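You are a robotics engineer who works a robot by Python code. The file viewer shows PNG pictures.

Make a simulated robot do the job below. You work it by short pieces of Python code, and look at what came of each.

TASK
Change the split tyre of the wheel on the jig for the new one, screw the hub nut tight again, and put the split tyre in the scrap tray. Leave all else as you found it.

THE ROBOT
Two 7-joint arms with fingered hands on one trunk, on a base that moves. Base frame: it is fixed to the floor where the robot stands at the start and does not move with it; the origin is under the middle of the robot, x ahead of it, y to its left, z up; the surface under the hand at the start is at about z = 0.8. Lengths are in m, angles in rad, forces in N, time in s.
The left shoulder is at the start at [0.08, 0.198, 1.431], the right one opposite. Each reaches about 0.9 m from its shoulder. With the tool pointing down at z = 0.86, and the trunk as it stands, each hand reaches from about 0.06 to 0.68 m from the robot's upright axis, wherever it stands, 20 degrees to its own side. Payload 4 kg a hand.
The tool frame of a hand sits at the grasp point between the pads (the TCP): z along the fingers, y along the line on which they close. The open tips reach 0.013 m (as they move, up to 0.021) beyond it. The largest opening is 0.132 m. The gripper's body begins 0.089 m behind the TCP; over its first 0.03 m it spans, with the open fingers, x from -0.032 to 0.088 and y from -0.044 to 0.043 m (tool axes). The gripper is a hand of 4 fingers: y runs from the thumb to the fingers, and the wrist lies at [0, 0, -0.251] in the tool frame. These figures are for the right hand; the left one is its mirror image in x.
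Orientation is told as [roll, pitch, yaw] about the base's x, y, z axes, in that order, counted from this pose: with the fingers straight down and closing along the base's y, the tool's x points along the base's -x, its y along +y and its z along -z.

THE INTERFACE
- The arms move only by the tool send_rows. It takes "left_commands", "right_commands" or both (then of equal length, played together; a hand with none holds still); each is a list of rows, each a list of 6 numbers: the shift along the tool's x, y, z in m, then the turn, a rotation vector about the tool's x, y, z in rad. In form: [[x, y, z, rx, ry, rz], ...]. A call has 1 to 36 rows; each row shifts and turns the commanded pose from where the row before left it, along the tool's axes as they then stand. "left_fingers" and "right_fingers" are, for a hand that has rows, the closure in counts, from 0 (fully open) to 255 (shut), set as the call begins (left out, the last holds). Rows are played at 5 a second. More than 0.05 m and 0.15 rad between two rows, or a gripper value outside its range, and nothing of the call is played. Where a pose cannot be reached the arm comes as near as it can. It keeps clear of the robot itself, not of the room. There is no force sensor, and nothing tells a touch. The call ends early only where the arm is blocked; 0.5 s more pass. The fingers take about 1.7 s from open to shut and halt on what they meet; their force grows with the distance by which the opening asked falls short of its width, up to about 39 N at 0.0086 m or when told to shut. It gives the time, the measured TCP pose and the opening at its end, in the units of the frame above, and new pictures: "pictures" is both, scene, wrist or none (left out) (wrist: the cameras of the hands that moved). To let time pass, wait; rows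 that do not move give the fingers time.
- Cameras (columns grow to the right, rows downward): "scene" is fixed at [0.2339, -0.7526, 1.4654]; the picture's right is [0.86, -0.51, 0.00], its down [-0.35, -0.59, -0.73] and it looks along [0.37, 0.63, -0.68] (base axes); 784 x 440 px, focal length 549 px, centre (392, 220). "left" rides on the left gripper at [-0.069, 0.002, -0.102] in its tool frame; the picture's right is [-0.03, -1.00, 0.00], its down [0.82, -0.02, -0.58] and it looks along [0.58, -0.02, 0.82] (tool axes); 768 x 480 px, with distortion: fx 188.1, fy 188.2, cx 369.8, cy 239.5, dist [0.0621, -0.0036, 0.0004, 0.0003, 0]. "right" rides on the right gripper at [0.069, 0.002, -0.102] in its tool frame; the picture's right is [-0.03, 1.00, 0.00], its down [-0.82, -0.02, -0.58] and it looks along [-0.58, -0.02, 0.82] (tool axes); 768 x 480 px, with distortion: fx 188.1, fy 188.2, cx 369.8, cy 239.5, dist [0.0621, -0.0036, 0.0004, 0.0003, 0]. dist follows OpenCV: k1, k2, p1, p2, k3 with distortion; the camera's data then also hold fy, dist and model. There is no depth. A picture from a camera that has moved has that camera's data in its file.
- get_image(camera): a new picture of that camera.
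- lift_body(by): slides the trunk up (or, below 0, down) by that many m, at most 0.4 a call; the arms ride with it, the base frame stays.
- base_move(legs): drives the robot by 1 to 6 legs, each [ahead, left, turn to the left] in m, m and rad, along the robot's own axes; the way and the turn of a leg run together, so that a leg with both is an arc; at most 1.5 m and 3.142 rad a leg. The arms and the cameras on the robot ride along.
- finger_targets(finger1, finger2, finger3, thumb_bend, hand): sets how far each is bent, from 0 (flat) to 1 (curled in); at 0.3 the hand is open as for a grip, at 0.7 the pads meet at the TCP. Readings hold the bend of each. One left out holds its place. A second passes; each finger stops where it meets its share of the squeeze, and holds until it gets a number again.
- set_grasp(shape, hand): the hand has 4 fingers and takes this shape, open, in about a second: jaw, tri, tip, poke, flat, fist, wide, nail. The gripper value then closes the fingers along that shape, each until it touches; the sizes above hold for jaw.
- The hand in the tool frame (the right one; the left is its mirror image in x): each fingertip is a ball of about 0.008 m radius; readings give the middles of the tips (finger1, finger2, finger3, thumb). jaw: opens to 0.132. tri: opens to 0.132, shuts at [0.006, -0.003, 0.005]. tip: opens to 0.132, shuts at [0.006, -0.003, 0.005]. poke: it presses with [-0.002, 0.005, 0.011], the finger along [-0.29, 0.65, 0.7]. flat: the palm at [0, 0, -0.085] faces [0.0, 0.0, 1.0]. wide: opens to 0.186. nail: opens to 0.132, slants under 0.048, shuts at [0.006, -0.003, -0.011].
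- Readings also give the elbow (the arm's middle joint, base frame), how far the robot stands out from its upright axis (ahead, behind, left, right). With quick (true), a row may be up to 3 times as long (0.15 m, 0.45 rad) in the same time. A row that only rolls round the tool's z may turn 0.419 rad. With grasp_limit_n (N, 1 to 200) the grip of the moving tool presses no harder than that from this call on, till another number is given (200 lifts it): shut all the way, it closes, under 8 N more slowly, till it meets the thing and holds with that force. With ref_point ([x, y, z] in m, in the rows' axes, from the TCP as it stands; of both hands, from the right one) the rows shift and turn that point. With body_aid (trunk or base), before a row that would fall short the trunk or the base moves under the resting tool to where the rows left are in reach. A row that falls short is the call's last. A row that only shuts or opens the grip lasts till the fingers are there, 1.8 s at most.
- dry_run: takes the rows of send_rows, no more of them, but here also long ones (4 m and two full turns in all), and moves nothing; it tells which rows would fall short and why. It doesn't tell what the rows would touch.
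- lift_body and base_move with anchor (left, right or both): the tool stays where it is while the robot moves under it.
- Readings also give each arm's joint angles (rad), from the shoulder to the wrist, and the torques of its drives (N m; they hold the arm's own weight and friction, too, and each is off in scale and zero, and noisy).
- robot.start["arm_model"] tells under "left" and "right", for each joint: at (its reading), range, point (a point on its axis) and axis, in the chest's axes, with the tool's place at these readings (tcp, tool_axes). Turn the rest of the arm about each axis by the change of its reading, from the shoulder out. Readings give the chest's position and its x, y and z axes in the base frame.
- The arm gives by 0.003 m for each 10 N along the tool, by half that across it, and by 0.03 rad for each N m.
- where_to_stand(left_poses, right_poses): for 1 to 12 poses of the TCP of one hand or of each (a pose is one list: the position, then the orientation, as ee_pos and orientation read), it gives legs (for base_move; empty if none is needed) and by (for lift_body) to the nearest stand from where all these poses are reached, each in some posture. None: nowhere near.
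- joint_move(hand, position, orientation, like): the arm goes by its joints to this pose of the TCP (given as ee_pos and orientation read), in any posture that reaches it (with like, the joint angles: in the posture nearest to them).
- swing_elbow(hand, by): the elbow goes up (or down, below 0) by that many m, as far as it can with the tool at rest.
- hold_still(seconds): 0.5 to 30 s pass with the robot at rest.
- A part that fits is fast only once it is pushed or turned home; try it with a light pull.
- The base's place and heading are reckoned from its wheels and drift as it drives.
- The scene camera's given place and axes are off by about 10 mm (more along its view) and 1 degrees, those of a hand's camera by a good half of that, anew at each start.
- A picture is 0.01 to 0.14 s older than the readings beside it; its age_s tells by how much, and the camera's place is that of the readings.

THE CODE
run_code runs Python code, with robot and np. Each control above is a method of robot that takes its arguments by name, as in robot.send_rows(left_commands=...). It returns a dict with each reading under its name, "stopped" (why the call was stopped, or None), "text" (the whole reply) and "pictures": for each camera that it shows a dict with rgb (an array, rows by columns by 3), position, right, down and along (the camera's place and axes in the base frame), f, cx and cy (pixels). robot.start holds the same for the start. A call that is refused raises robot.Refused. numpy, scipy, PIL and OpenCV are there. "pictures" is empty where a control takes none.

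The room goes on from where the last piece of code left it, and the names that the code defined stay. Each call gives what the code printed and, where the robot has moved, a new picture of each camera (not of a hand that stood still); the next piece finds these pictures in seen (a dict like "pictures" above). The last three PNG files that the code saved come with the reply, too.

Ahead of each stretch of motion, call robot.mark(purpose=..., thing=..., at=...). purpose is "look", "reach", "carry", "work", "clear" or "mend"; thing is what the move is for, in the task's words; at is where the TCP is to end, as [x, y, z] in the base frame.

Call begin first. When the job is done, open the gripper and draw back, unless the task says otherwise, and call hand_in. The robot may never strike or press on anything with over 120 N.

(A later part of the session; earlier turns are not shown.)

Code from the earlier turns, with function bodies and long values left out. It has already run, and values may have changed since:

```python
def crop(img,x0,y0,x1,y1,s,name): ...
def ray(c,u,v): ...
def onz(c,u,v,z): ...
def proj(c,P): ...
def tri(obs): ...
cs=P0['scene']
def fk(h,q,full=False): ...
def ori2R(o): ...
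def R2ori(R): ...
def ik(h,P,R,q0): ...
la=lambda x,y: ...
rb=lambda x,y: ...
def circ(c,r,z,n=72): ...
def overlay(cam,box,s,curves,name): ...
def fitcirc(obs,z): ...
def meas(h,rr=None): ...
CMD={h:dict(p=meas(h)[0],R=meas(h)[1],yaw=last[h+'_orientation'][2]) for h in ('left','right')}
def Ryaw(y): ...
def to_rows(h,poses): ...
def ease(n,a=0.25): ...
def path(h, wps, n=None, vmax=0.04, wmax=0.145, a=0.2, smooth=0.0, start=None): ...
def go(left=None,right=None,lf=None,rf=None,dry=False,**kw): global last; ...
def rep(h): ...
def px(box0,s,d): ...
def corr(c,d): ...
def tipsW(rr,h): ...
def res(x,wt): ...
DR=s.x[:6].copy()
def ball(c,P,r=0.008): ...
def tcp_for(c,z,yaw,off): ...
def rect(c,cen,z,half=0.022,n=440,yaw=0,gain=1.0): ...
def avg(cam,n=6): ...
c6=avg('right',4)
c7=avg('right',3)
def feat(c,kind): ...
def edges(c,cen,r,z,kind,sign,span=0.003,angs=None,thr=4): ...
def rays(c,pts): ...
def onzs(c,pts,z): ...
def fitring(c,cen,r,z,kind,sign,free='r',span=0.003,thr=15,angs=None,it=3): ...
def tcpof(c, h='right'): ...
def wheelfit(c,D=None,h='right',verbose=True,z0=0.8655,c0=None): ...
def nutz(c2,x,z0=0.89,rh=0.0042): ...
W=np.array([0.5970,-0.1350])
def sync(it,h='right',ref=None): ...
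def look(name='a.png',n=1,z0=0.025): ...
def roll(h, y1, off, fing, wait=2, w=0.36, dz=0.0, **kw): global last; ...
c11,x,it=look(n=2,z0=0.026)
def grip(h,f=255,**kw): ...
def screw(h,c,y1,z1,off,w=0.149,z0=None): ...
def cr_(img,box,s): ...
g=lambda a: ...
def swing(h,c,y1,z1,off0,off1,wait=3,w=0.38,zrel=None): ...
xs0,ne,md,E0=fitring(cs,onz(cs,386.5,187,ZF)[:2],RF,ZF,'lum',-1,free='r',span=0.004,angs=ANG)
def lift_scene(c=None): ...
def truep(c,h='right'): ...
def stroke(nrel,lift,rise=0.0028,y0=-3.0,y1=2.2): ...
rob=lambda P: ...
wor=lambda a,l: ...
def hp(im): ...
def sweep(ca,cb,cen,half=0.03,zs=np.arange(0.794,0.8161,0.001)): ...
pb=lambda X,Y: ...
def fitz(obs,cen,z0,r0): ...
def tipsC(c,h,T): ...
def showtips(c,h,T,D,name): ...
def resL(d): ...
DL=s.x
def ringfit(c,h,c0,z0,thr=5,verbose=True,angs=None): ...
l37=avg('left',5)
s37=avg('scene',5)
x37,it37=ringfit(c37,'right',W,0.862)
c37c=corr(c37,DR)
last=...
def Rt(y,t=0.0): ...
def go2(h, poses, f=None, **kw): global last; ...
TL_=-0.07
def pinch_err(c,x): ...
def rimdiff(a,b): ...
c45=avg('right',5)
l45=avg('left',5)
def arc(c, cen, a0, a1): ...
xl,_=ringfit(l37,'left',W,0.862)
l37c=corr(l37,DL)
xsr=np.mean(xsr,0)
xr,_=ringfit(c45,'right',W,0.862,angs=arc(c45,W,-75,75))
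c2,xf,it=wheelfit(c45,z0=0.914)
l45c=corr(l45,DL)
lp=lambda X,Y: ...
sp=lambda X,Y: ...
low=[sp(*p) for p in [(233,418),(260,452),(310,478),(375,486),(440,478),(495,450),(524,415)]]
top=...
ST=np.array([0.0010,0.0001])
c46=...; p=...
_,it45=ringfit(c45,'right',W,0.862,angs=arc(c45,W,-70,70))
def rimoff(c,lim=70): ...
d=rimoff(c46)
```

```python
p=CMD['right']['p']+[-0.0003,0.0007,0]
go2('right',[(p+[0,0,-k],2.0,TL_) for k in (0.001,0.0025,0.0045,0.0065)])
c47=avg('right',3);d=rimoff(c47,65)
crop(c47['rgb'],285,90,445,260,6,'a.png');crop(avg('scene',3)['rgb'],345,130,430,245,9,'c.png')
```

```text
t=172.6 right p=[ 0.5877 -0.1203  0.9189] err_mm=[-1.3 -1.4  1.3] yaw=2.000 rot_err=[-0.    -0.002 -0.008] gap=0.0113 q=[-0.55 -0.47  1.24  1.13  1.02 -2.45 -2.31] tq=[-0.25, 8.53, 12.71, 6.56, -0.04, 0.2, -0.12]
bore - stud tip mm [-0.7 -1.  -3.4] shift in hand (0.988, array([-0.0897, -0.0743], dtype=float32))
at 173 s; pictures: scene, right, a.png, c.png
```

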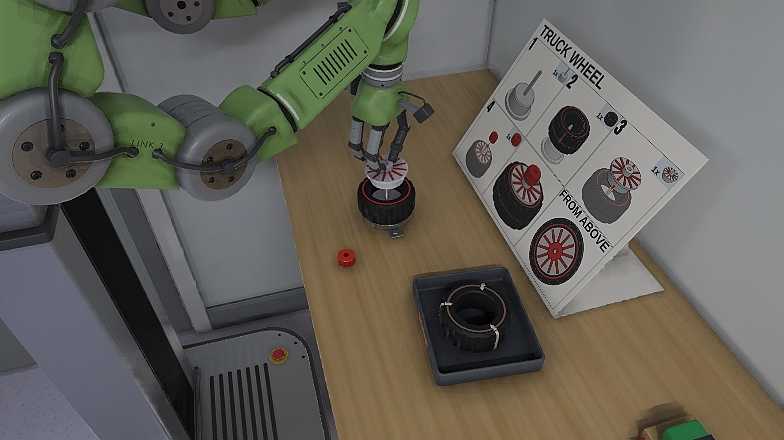

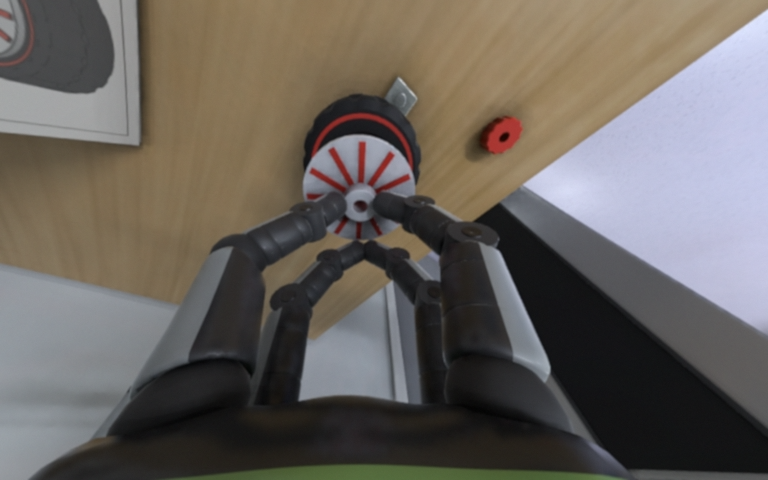

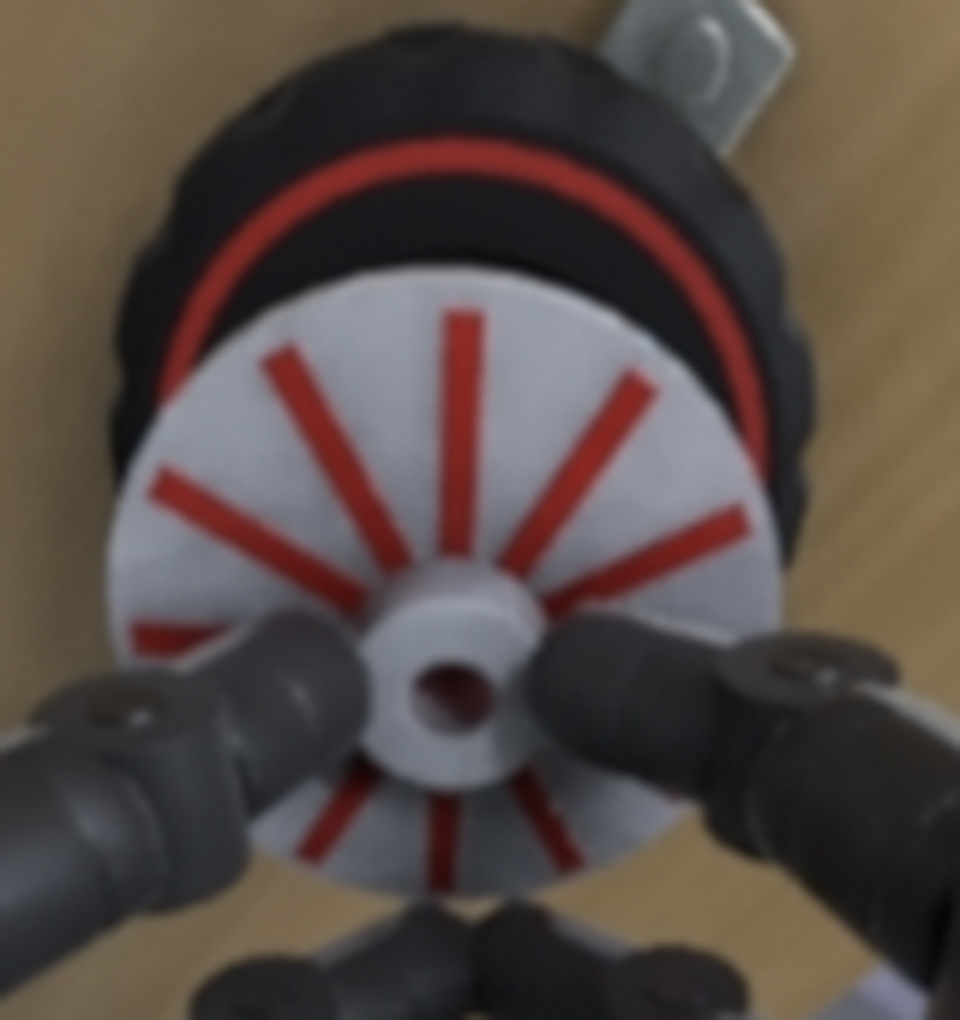

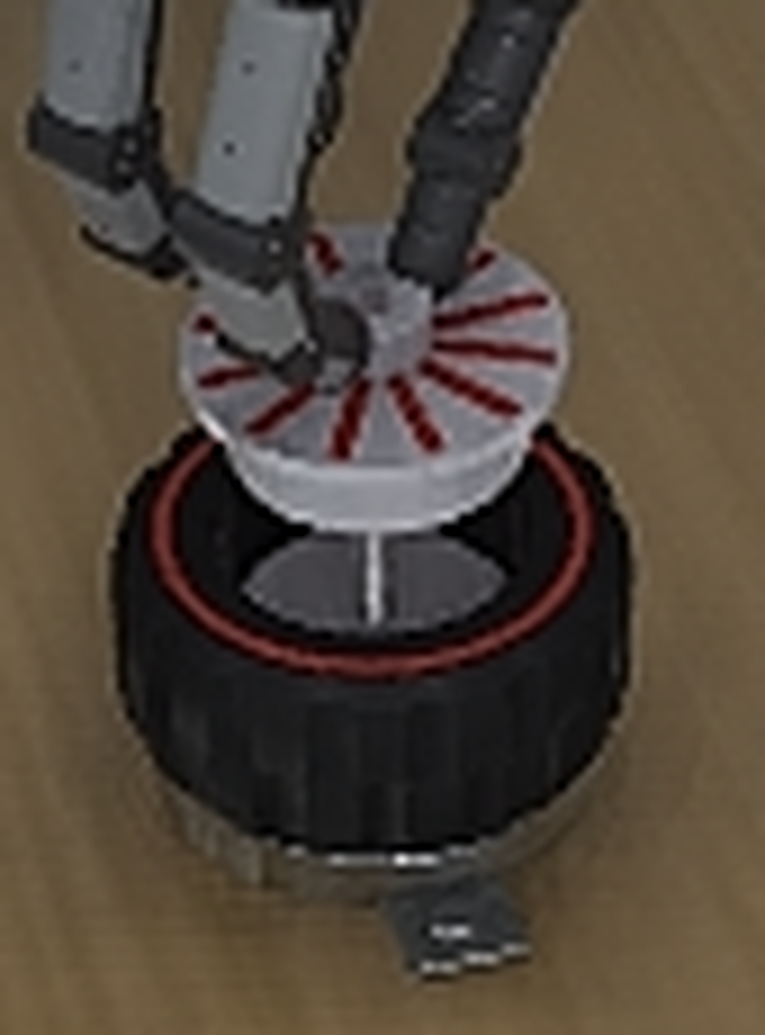

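```python
p=CMD['right']['p'].copy();s_=np.array([0.0006,0.0008,0])
go2('right',[(p+s_*min(1,k/0.005)+[0,0,-k],2.0,TL_) for k in (0.002,0.005,0.009,0.013,0.016,0.018)])
c48=avg('right',2);cc,sh=rimdiff(c45,c48);print(cc,sh)
try: d=rimoff(c48,45)
except Exception as e: print(e)
if np.abs(sh).max()<0.8 and meas('right')[0][2]-CMD['right']['p'][2]<0.003:
    p=CMD['right']['p'].copy()
    go2('right',[(p+[0,0,-k],2.0,TL_) for k in (0.002,0.005,0.009,0.014,0.018,0.021,0.023,0.0245)])
    c48=avg('right',3);print(rimdiff(c45,c48))
s48=avg('scene',3);print('lift',lift_scene(s48),last['right_fingertips'])
crop(c48['rgb'],285,90,445,260,6,'a.png');crop(s48['rgb'],345,130,430,245,9,'c.png');crop(avg('left',3)['rgb'],520,130,728,290,6,'b.png')
```

```text
t=174.2 right p=[ 0.589  -0.1179  0.9007] err_mm=[-0.6  0.2  1.1] yaw=2.000 rot_err=[-0.    -0.002 -0.007] gap=0.0113 q=[-0.55 -0.44  1.17  1.13  0.97 -2.38 -2.36] tq=[-0.26, 8.98, 12.84, 6.92, 0.11, 0.26, -0.08]
0.97 [ 1.1607 -0.3056]
bore - stud tip mm [  0.3   0.6 -19. ] shift in hand (0.97, array([ 1.1607, -0.3056], dtype=float32))
lift 4.88 [[0.018, 0.0137, 0.0042], [-0.0183, 0.0052, 0.0044], [-0.0181, -0.0046, 0.0051], [0.0191, -0.0156, 0.0034]]
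at 174 s; pictures: scene, right, a.png, c.png, b.png
```

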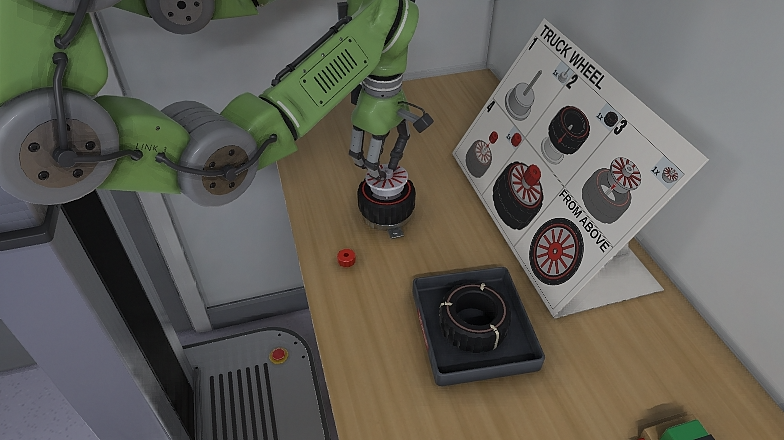

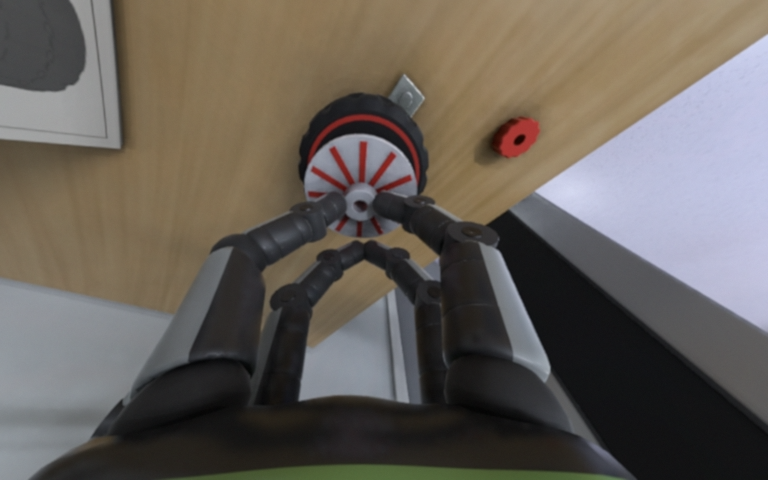

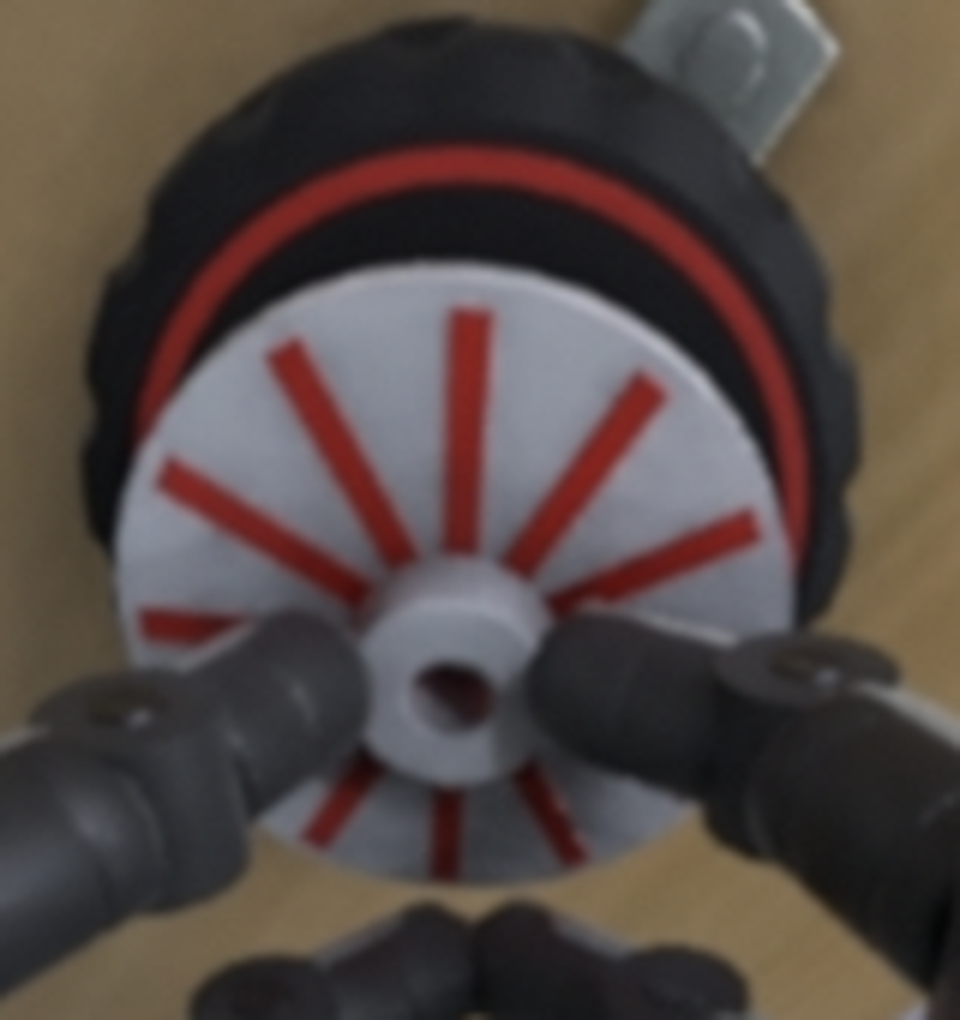

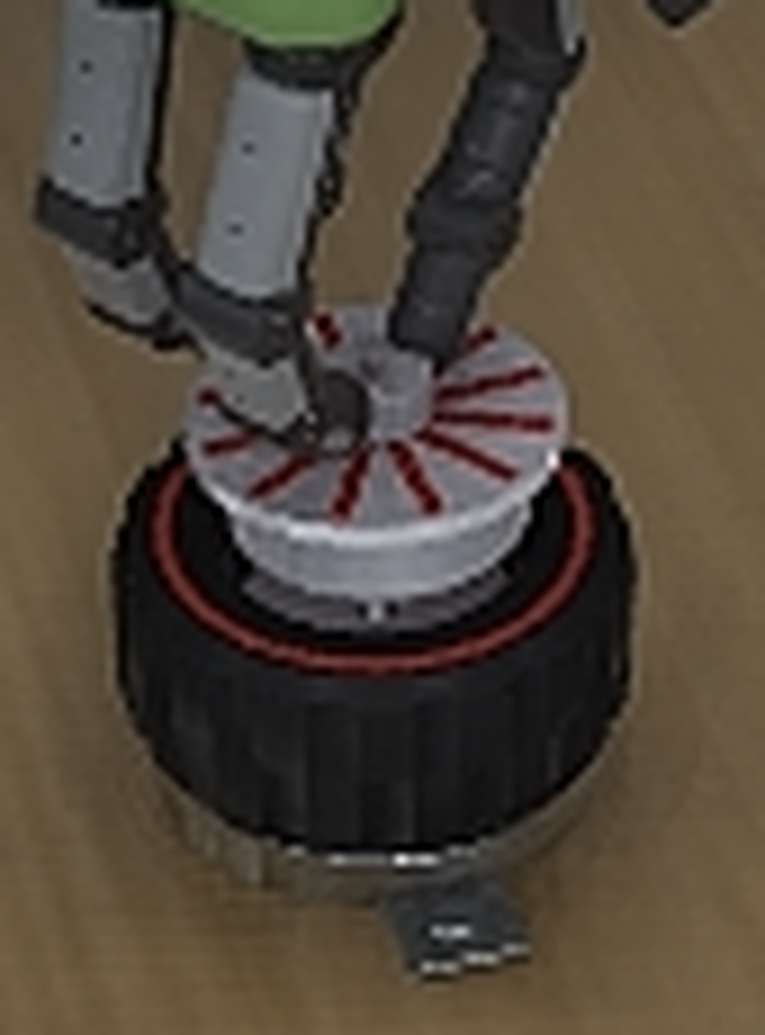

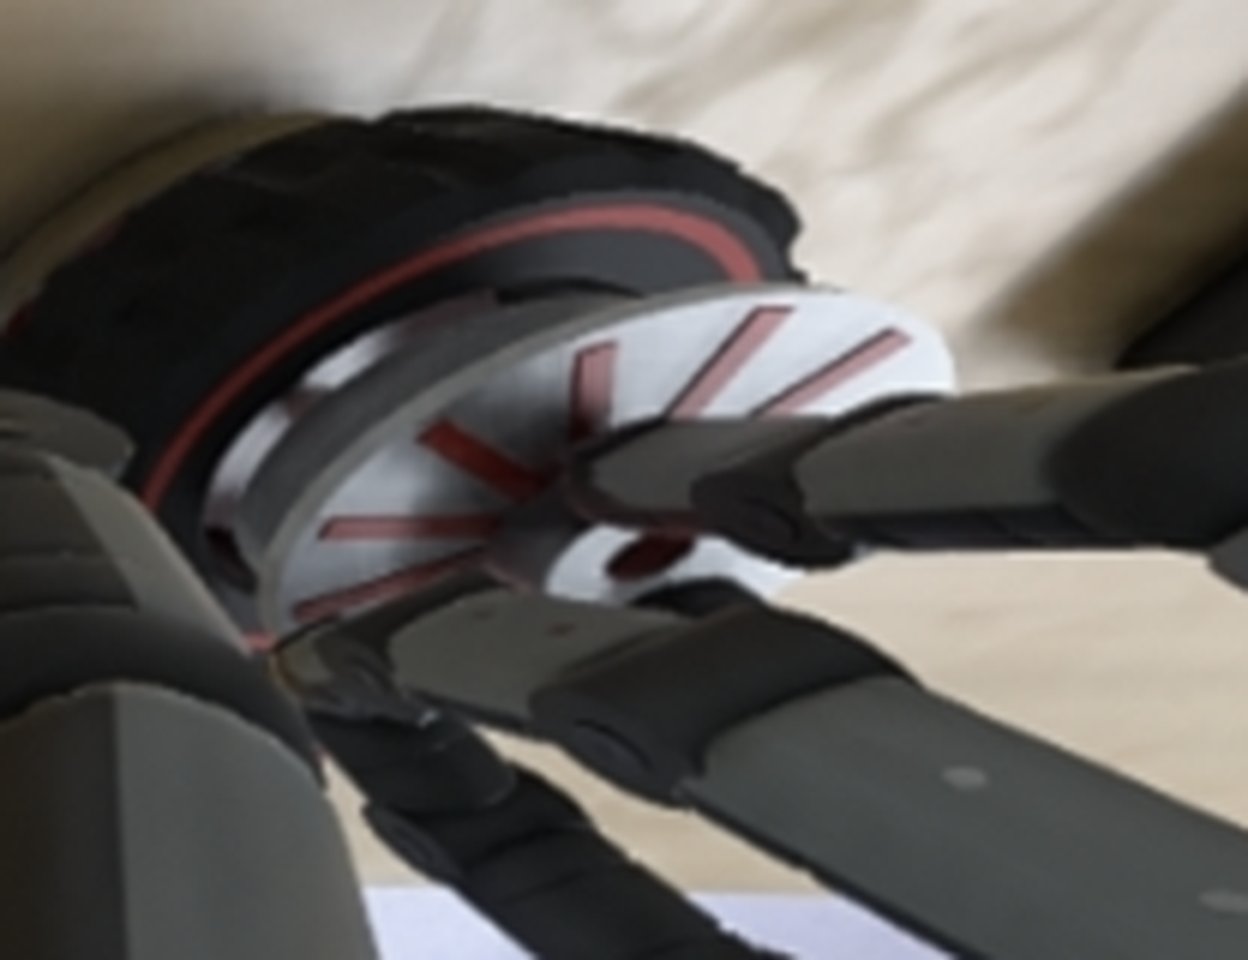

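```python
p=CMD['right']['p'].copy();s_=np.array([-0.0009,-0.0012,0])
go2('right',[(p+s_*min(1,k/0.002)+[0,0,-k],2.0,TL_) for k in (0.001,0.003,0.006,0.010,0.014,0.018,0.021,0.023)])
c49=avg('right',3);print(rimdiff(c45,c49))
s49=avg('scene',3);print('lift',lift_scene(s49),last['right_fingertips'])
crop(c49['rgb'],285,90,445,260,6,'a.png');crop(s49['rgb'],345,130,430,245,9,'c.png');crop(avg('left',3)['rgb'],520,130,728,290,6,'b.png')
```

```text
t=176.1 right p=[ 0.5892 -0.1204  0.877 ] err_mm=[ 0.5 -1.1  0.4] yaw=2.000 rot_err=[-0.    -0.004 -0.005] gap=0.0107 q=[-0.55 -0.42  1.09  1.15  0.91 -2.3  -2.42] tq=[-0.32, 8.64, 12.09, 6.13, -0.02, 0.19, 0.02]
(0.981, array([-0.5167,  0.5621], dtype=float32))
lift 0.64 [[0.018, 0.0137, 0.0042], [-0.0183, 0.0052, 0.0044], [-0.0181, -0.0046, 0.0051], [0.0172, -0.0168, 0.0051]]
at 176 s; pictures: scene, right, a.png, c.png, b.png
```

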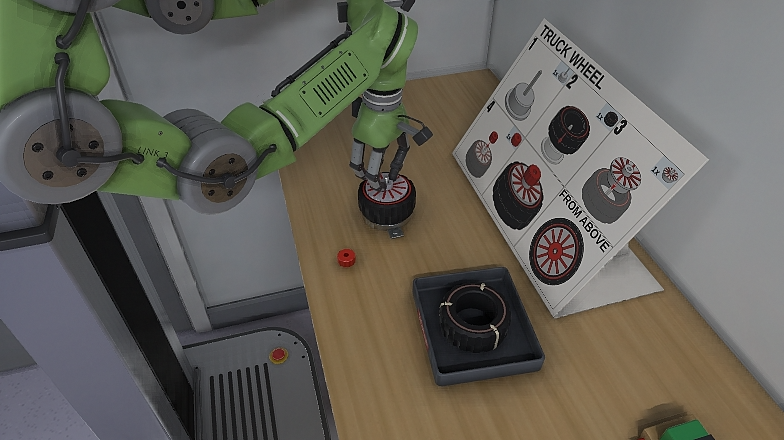

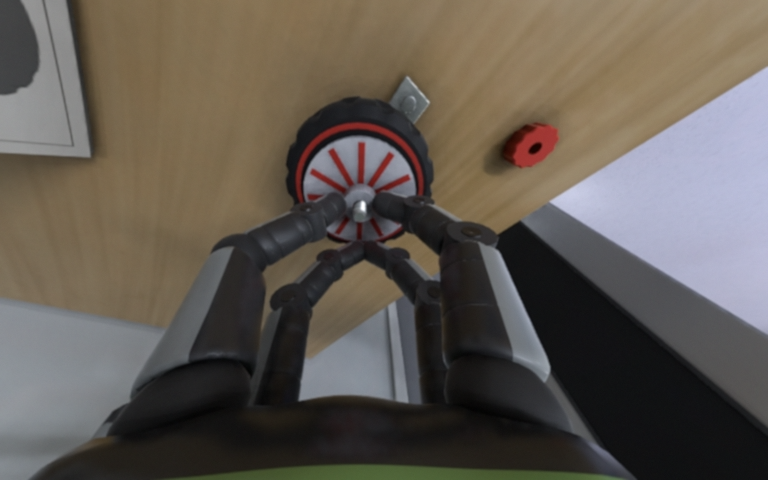

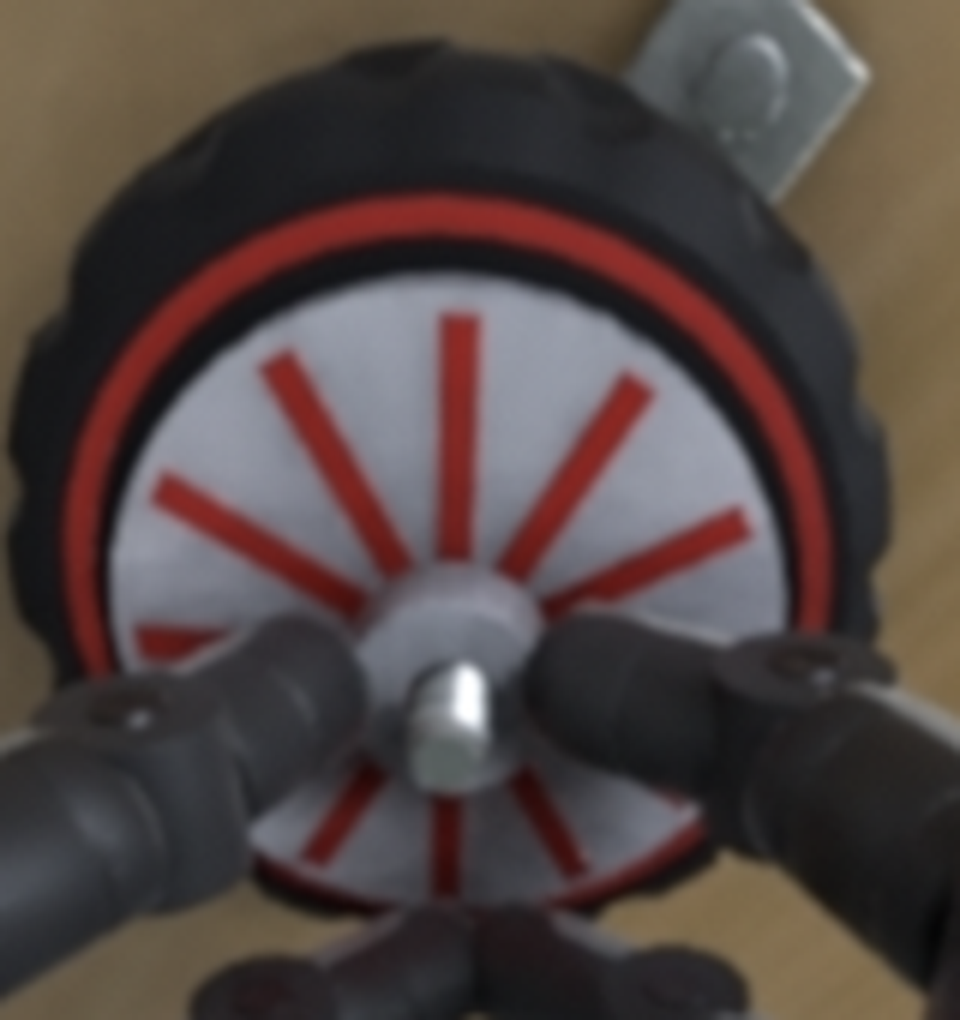

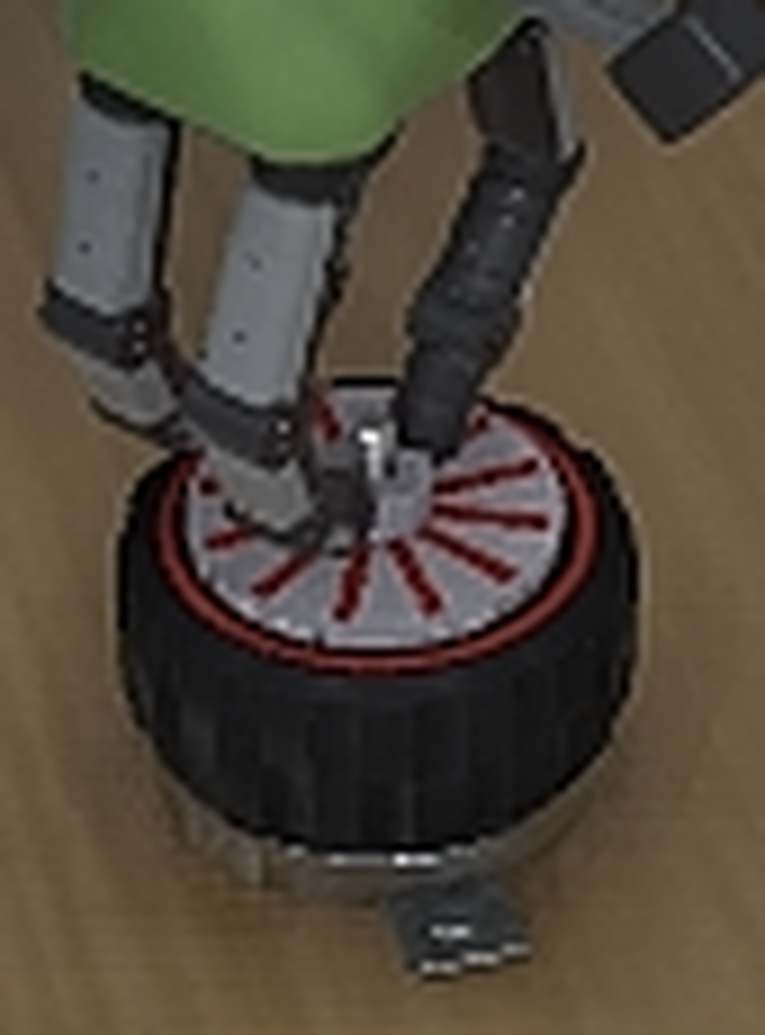

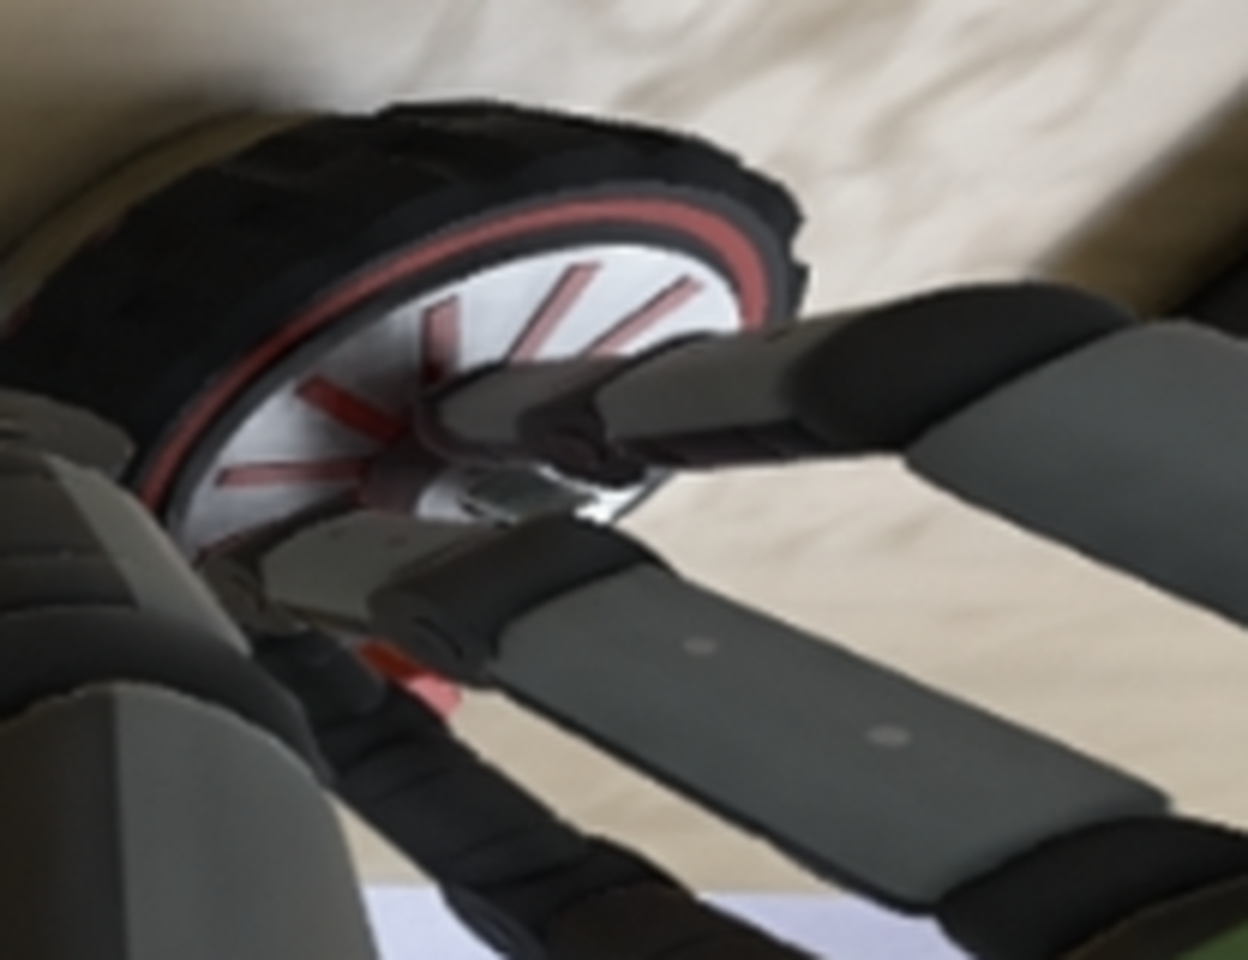

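```python
CMD['right']['p']=truep(c49);p=CMD['right']['p']
NUTC=np.array([0.4792,-0.2020]);OFFN=np.array([0.0182,0.0008])
tg=tcp_for(NUTC,0.843,2.2,OFFN)
robot.mark(purpose="clear",thing="outer rim of the wheel",at=[p[0],p[1],0.91])
go2('right',[(p,2.0,TL_)]*2+[(p+[0,0,0.003],2.0,TL_),(p+[0,0,0.012],2.0,TL_),(p+[0,0,0.026],2.0,TL_*0.8)],f=168,pictures='both')
c50=last['pictures']['right'];c2,x50,it50=wheelfit(c50);print('lift',lift_scene(last['pictures']['scene']))
crop(c50['rgb'],285,90,445,260,6,'b.png')
robot.mark(purpose="reach",thing="hub nut",at=list(tg))
p=CMD['right']['p']
ps=path('right',[(*(p+(tg-p)*0.15)[:2],0.912,2.03),(tg[0],tg[1],0.90,2.2),(*tg,2.2)],vmax=0.028,smooth=0.035,a=0.25)
ps=[(P,y,TL_*0.8*max(0,1-(i+1)/4)) for i,(P,y) in enumerate(ps)]
go2('right',ps)
c51=avg('right',4);crop(c51['rgb'],285,120,445,280,6,'a.png')
def nutfit(c,c0,z0):
    c2=corr(c,DR)
    y,ne,md,E=fitring(c2,c0,0.004,z0,'red',1,span=0.004,thr=10)
    p,R=tcpof(c);it=R.T@(np.r_[y[:2],z0]-p);print('nut hole',y,ne,round(md,3),'tcp',p,'in tool',it);return y,it
y,it=nutfit(c51,NUTC,0.8195)
print(tri([(corr(c51,DR),*proj(corr(c51,DR),[*y[:2],0.8195])[0]),(corr(c49,DR),535.2,148.2)]))
```

```text
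t=178.5 right p=[ 0.5882 -0.1205  0.905 ] err_mm=[-0.7 -1.1  1. ] yaw=2.000 rot_err=[ 0.    -0.001 -0.004] gap=0.0444 q=[-0.55 -0.45  1.18  1.14  0.96 -2.4  -2.35] tq=[0.16, 9.2, 12.26, 6.06, 0.11, 0.04, 0.02]
flange [ 0.5965 -0.134   0.0358  0.8661] 116 0.133 tcp [ 0.5908 -0.1194  0.9049] in tool [0.0179 0.0008 0.0379]
lift 0.57
t=180.7 right p=[ 0.4676 -0.1861  0.8437] err_mm=[-1.5  0.7  0.7] yaw=2.200 rot_err=[-0.003  0.002 -0.   ] gap=0.0446 q=[-0.49 -0.86  0.96  1.62  0.74 -2.14 -2.8 ] tq=[-0.31, 2.68, 9.42, 6.24, -0.07, 0.05, 0.03]
nut hole [ 0.4794 -0.2012  0.0038  0.8195] 120 0.111 tcp [ 0.467  -0.1856  0.8432] in tool [ 0.0199 -0.0009  0.0237]
(array([ 0.4786, -0.1997,  0.8166]), [np.float64(0.000533278535874732), np.float64(0.000533278535874767)])
at 181 s; pictures: scene, right, b.png, a.png
```

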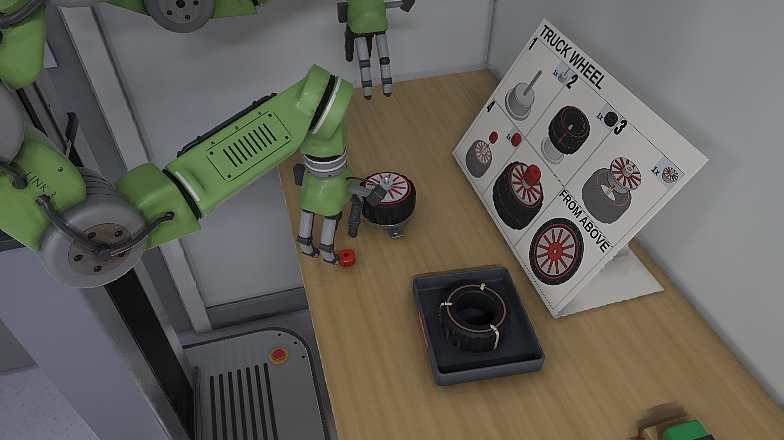

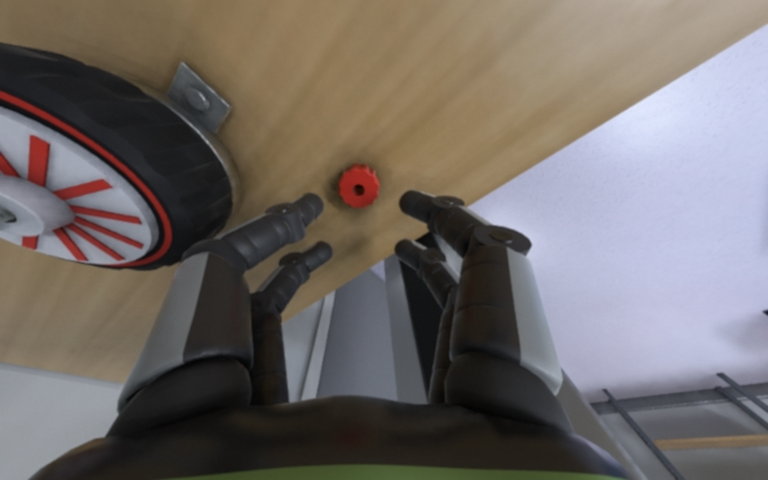

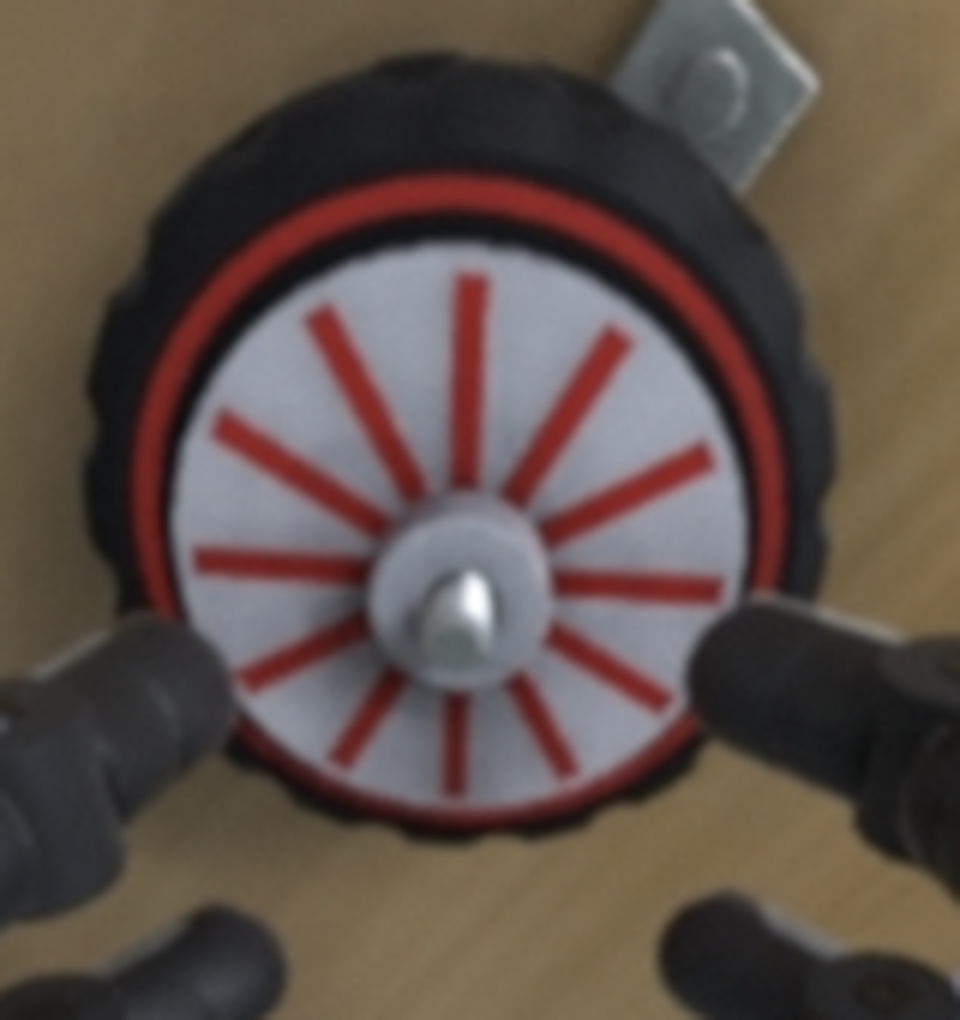

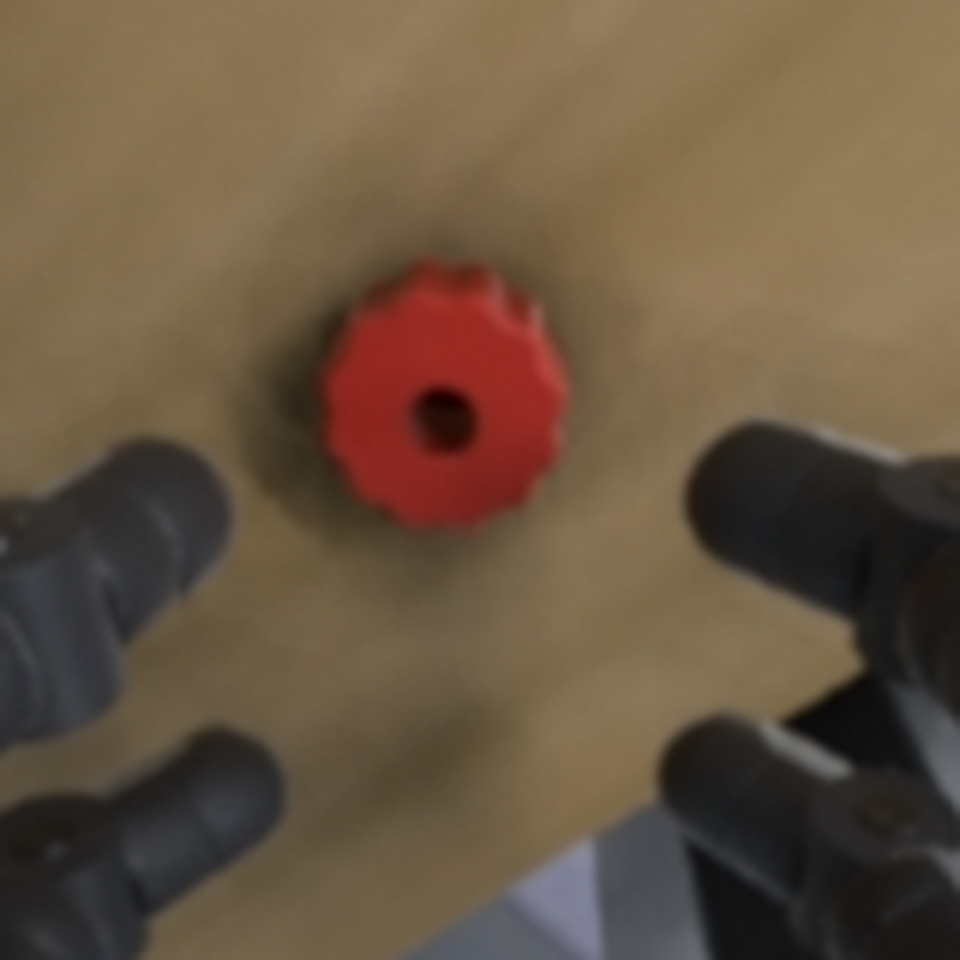

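```python
y,it=nutfit(c51,NUTC,0.818)
NUTREF=np.r_[y[:2],0.818];sync(it,ref=NUTREF)
tg=tcp_for(NUTREF[:2],0.8178,2.2,OFFN)
go(right=path('right',[(*tg,2.2)],vmax=0.008,a=0.4))
c52=avg('right',3);crop(c52['rgb'],285,120,445,280,6,'a.png')
y,it=nutfit(c52,NUTC,0.818)
print(tri([(corr(c51,DR),*proj(corr(c51,DR),NUTREF)[0]),(corr(c52,DR),*proj(corr(c52,DR),[*y[:2],0.818])[0])]))
# size of the nut's top as a depth cue: far half of its outline
def nutR(c,cen,z):
    c2=corr(c,DR);E=edges(c2,cen,0.0137,z,'red',-1,0.003,np.arctan2(*(cen-c2['position'][:2])[::-1])+np.radians(np.linspace(-45,45,90)),10)
    return np.linalg.norm(onzs(c2,E,z)[:,:2]-cen,axis=1).mean().round(5)
print('radius on table',nutR(c52,y[:2],0.818),nutR(c51,NUTREF[:2],0.818))
for c in (c6,c7,c11):
    c2,x,_=wheelfit(c,verbose=False);zz=x[3]+nutz(c2,x,x[3]+0.025)[0];yy=fitring(c2,x[:2],0.004,zz,'red',1,span=0.003,thr=10)[0];print('radius on wheel',nutR(c,yy[:2],zz))
```

```text
nut hole [ 0.4791 -0.2007  0.0039  0.818 ] 120 0.112 tcp [ 0.467  -0.1856  0.8432] in tool [ 0.0194 -0.001   0.0252]
sync by mm [-2.2  1.2  0.2]
t=181.9 right p=[ 0.4694 -0.1867  0.8169] err_mm=[ 0.3 -1.2 -0.9] yaw=2.200 rot_err=[-0.003  0.002 -0.002] gap=0.0446 q=[-0.49 -0.81  0.89  1.58  0.69 -2.05 -2.85] tq=[-0.73, 2.32, 9.31, 6.8, -0.13, 0.17, -0.08]
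nut hole [ 0.4803 -0.2004  0.004   0.818 ] 120 0.069 tcp [ 0.4708 -0.1852  0.8182] in tool [0.0179 0.0012 0.0002]
(array([ 0.4788, -0.1988,  0.8135]), [np.float64(0.0005596485471345261), np.float64(0.0005596485471344751)])
radius on table 0.01353 0.01331
radius on wheel 0.01382
radius on wheel 0.01393
radius on wheel 0.01352
at 182 s; pictures: scene, right, a.png
```

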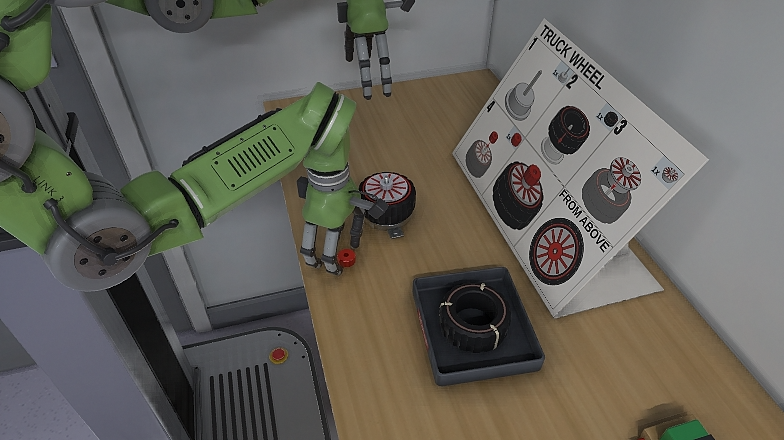

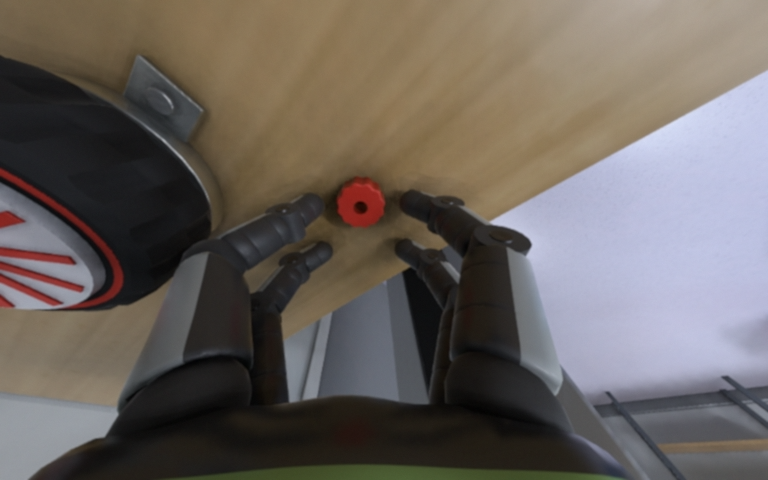

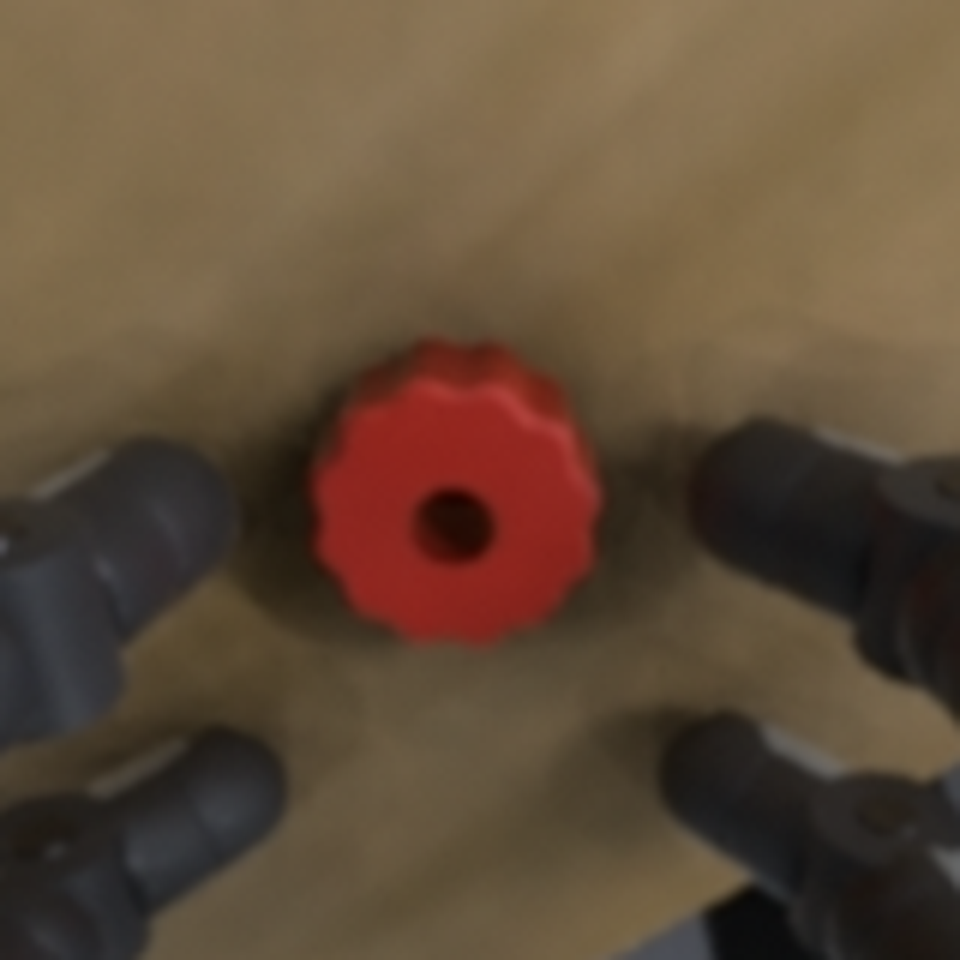

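```python
p=CMD['right']['p'].copy()
go(right=[(p,2.2)]*8,rf=255,grasp_limit_n=6,pictures='wrist')
c53=last['pictures']['right'];y,it=nutfit(c53,y[:2],0.818);T=np.array(last['right_fingertips']);print(T)
assert abs(it[0]-0.018)<0.002 and T[0,1]-T[3,1]>0.033
robot.mark(purpose="carry",thing="hub nut onto the stud",at=list(tcp_for(W,0.897,2.2,OFFN)))
go(right=[(p,2.2)]*2+[(p+[0,0,d],2.2) for d in (0.001,0.004,0.008,0.012,0.015)],rf=255,grasp_limit_n=18)
c54=avg('right',3);crop(c54['rgb'],285,120,445,280,6,'a.png');y,it=nutfit(c54,y[:2],tcpof(c54)[0][2]-0.0002);print(last['right_fingertips'])
```

```text
t=184.5 right p=[ 0.4699 -0.187   0.8169] err_mm=[ 0.8 -1.5 -0.9] yaw=2.200 rot_err=[-0.001  0.    -0.002] gap=0.0147 q=[-0.49 -0.81  0.89  1.58  0.69 -2.05 -2.85] tq=[0.05, 2.68, 9.15, 6.52, -0.02, 0.06, -0.03]
nut hole [ 0.4796 -0.2001  0.0039  0.818 ] 120 0.081 tcp [ 0.4717 -0.1846  0.8172] in tool [ 0.0172  0.0028 -0.0008]
[[ 0.0175  0.021   0.0049]
 [-0.0183  0.0047  0.0055]
 [-0.0179 -0.0054  0.0054]
 [ 0.0178 -0.0195  0.0052]]
t=186.4 right p=[ 0.4701 -0.1857  0.8321] err_mm=[ 1.  -0.2 -0.7] yaw=2.200 rot_err=[-0.001  0.    -0.002] gap=0.0148 q=[-0.49 -0.83  0.93  1.6   0.72 -2.1  -2.82] tq=[-0.18, 2.47, 9.36, 6.46, -0.02, 0.05, -0.02]
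nut hole [ 0.4783 -0.1993  0.004   0.8326] 120 0.065 tcp [ 0.4709 -0.1842  0.8328] in tool [0.0166 0.0029 0.0002]
[[0.0175, 0.021, 0.0049], [-0.0184, 0.0044, 0.0034], [-0.0179, -0.0054, 0.0054], [0.0179, -0.018, 0.0049]]
at 186 s; pictures: scene, right, a.png
```

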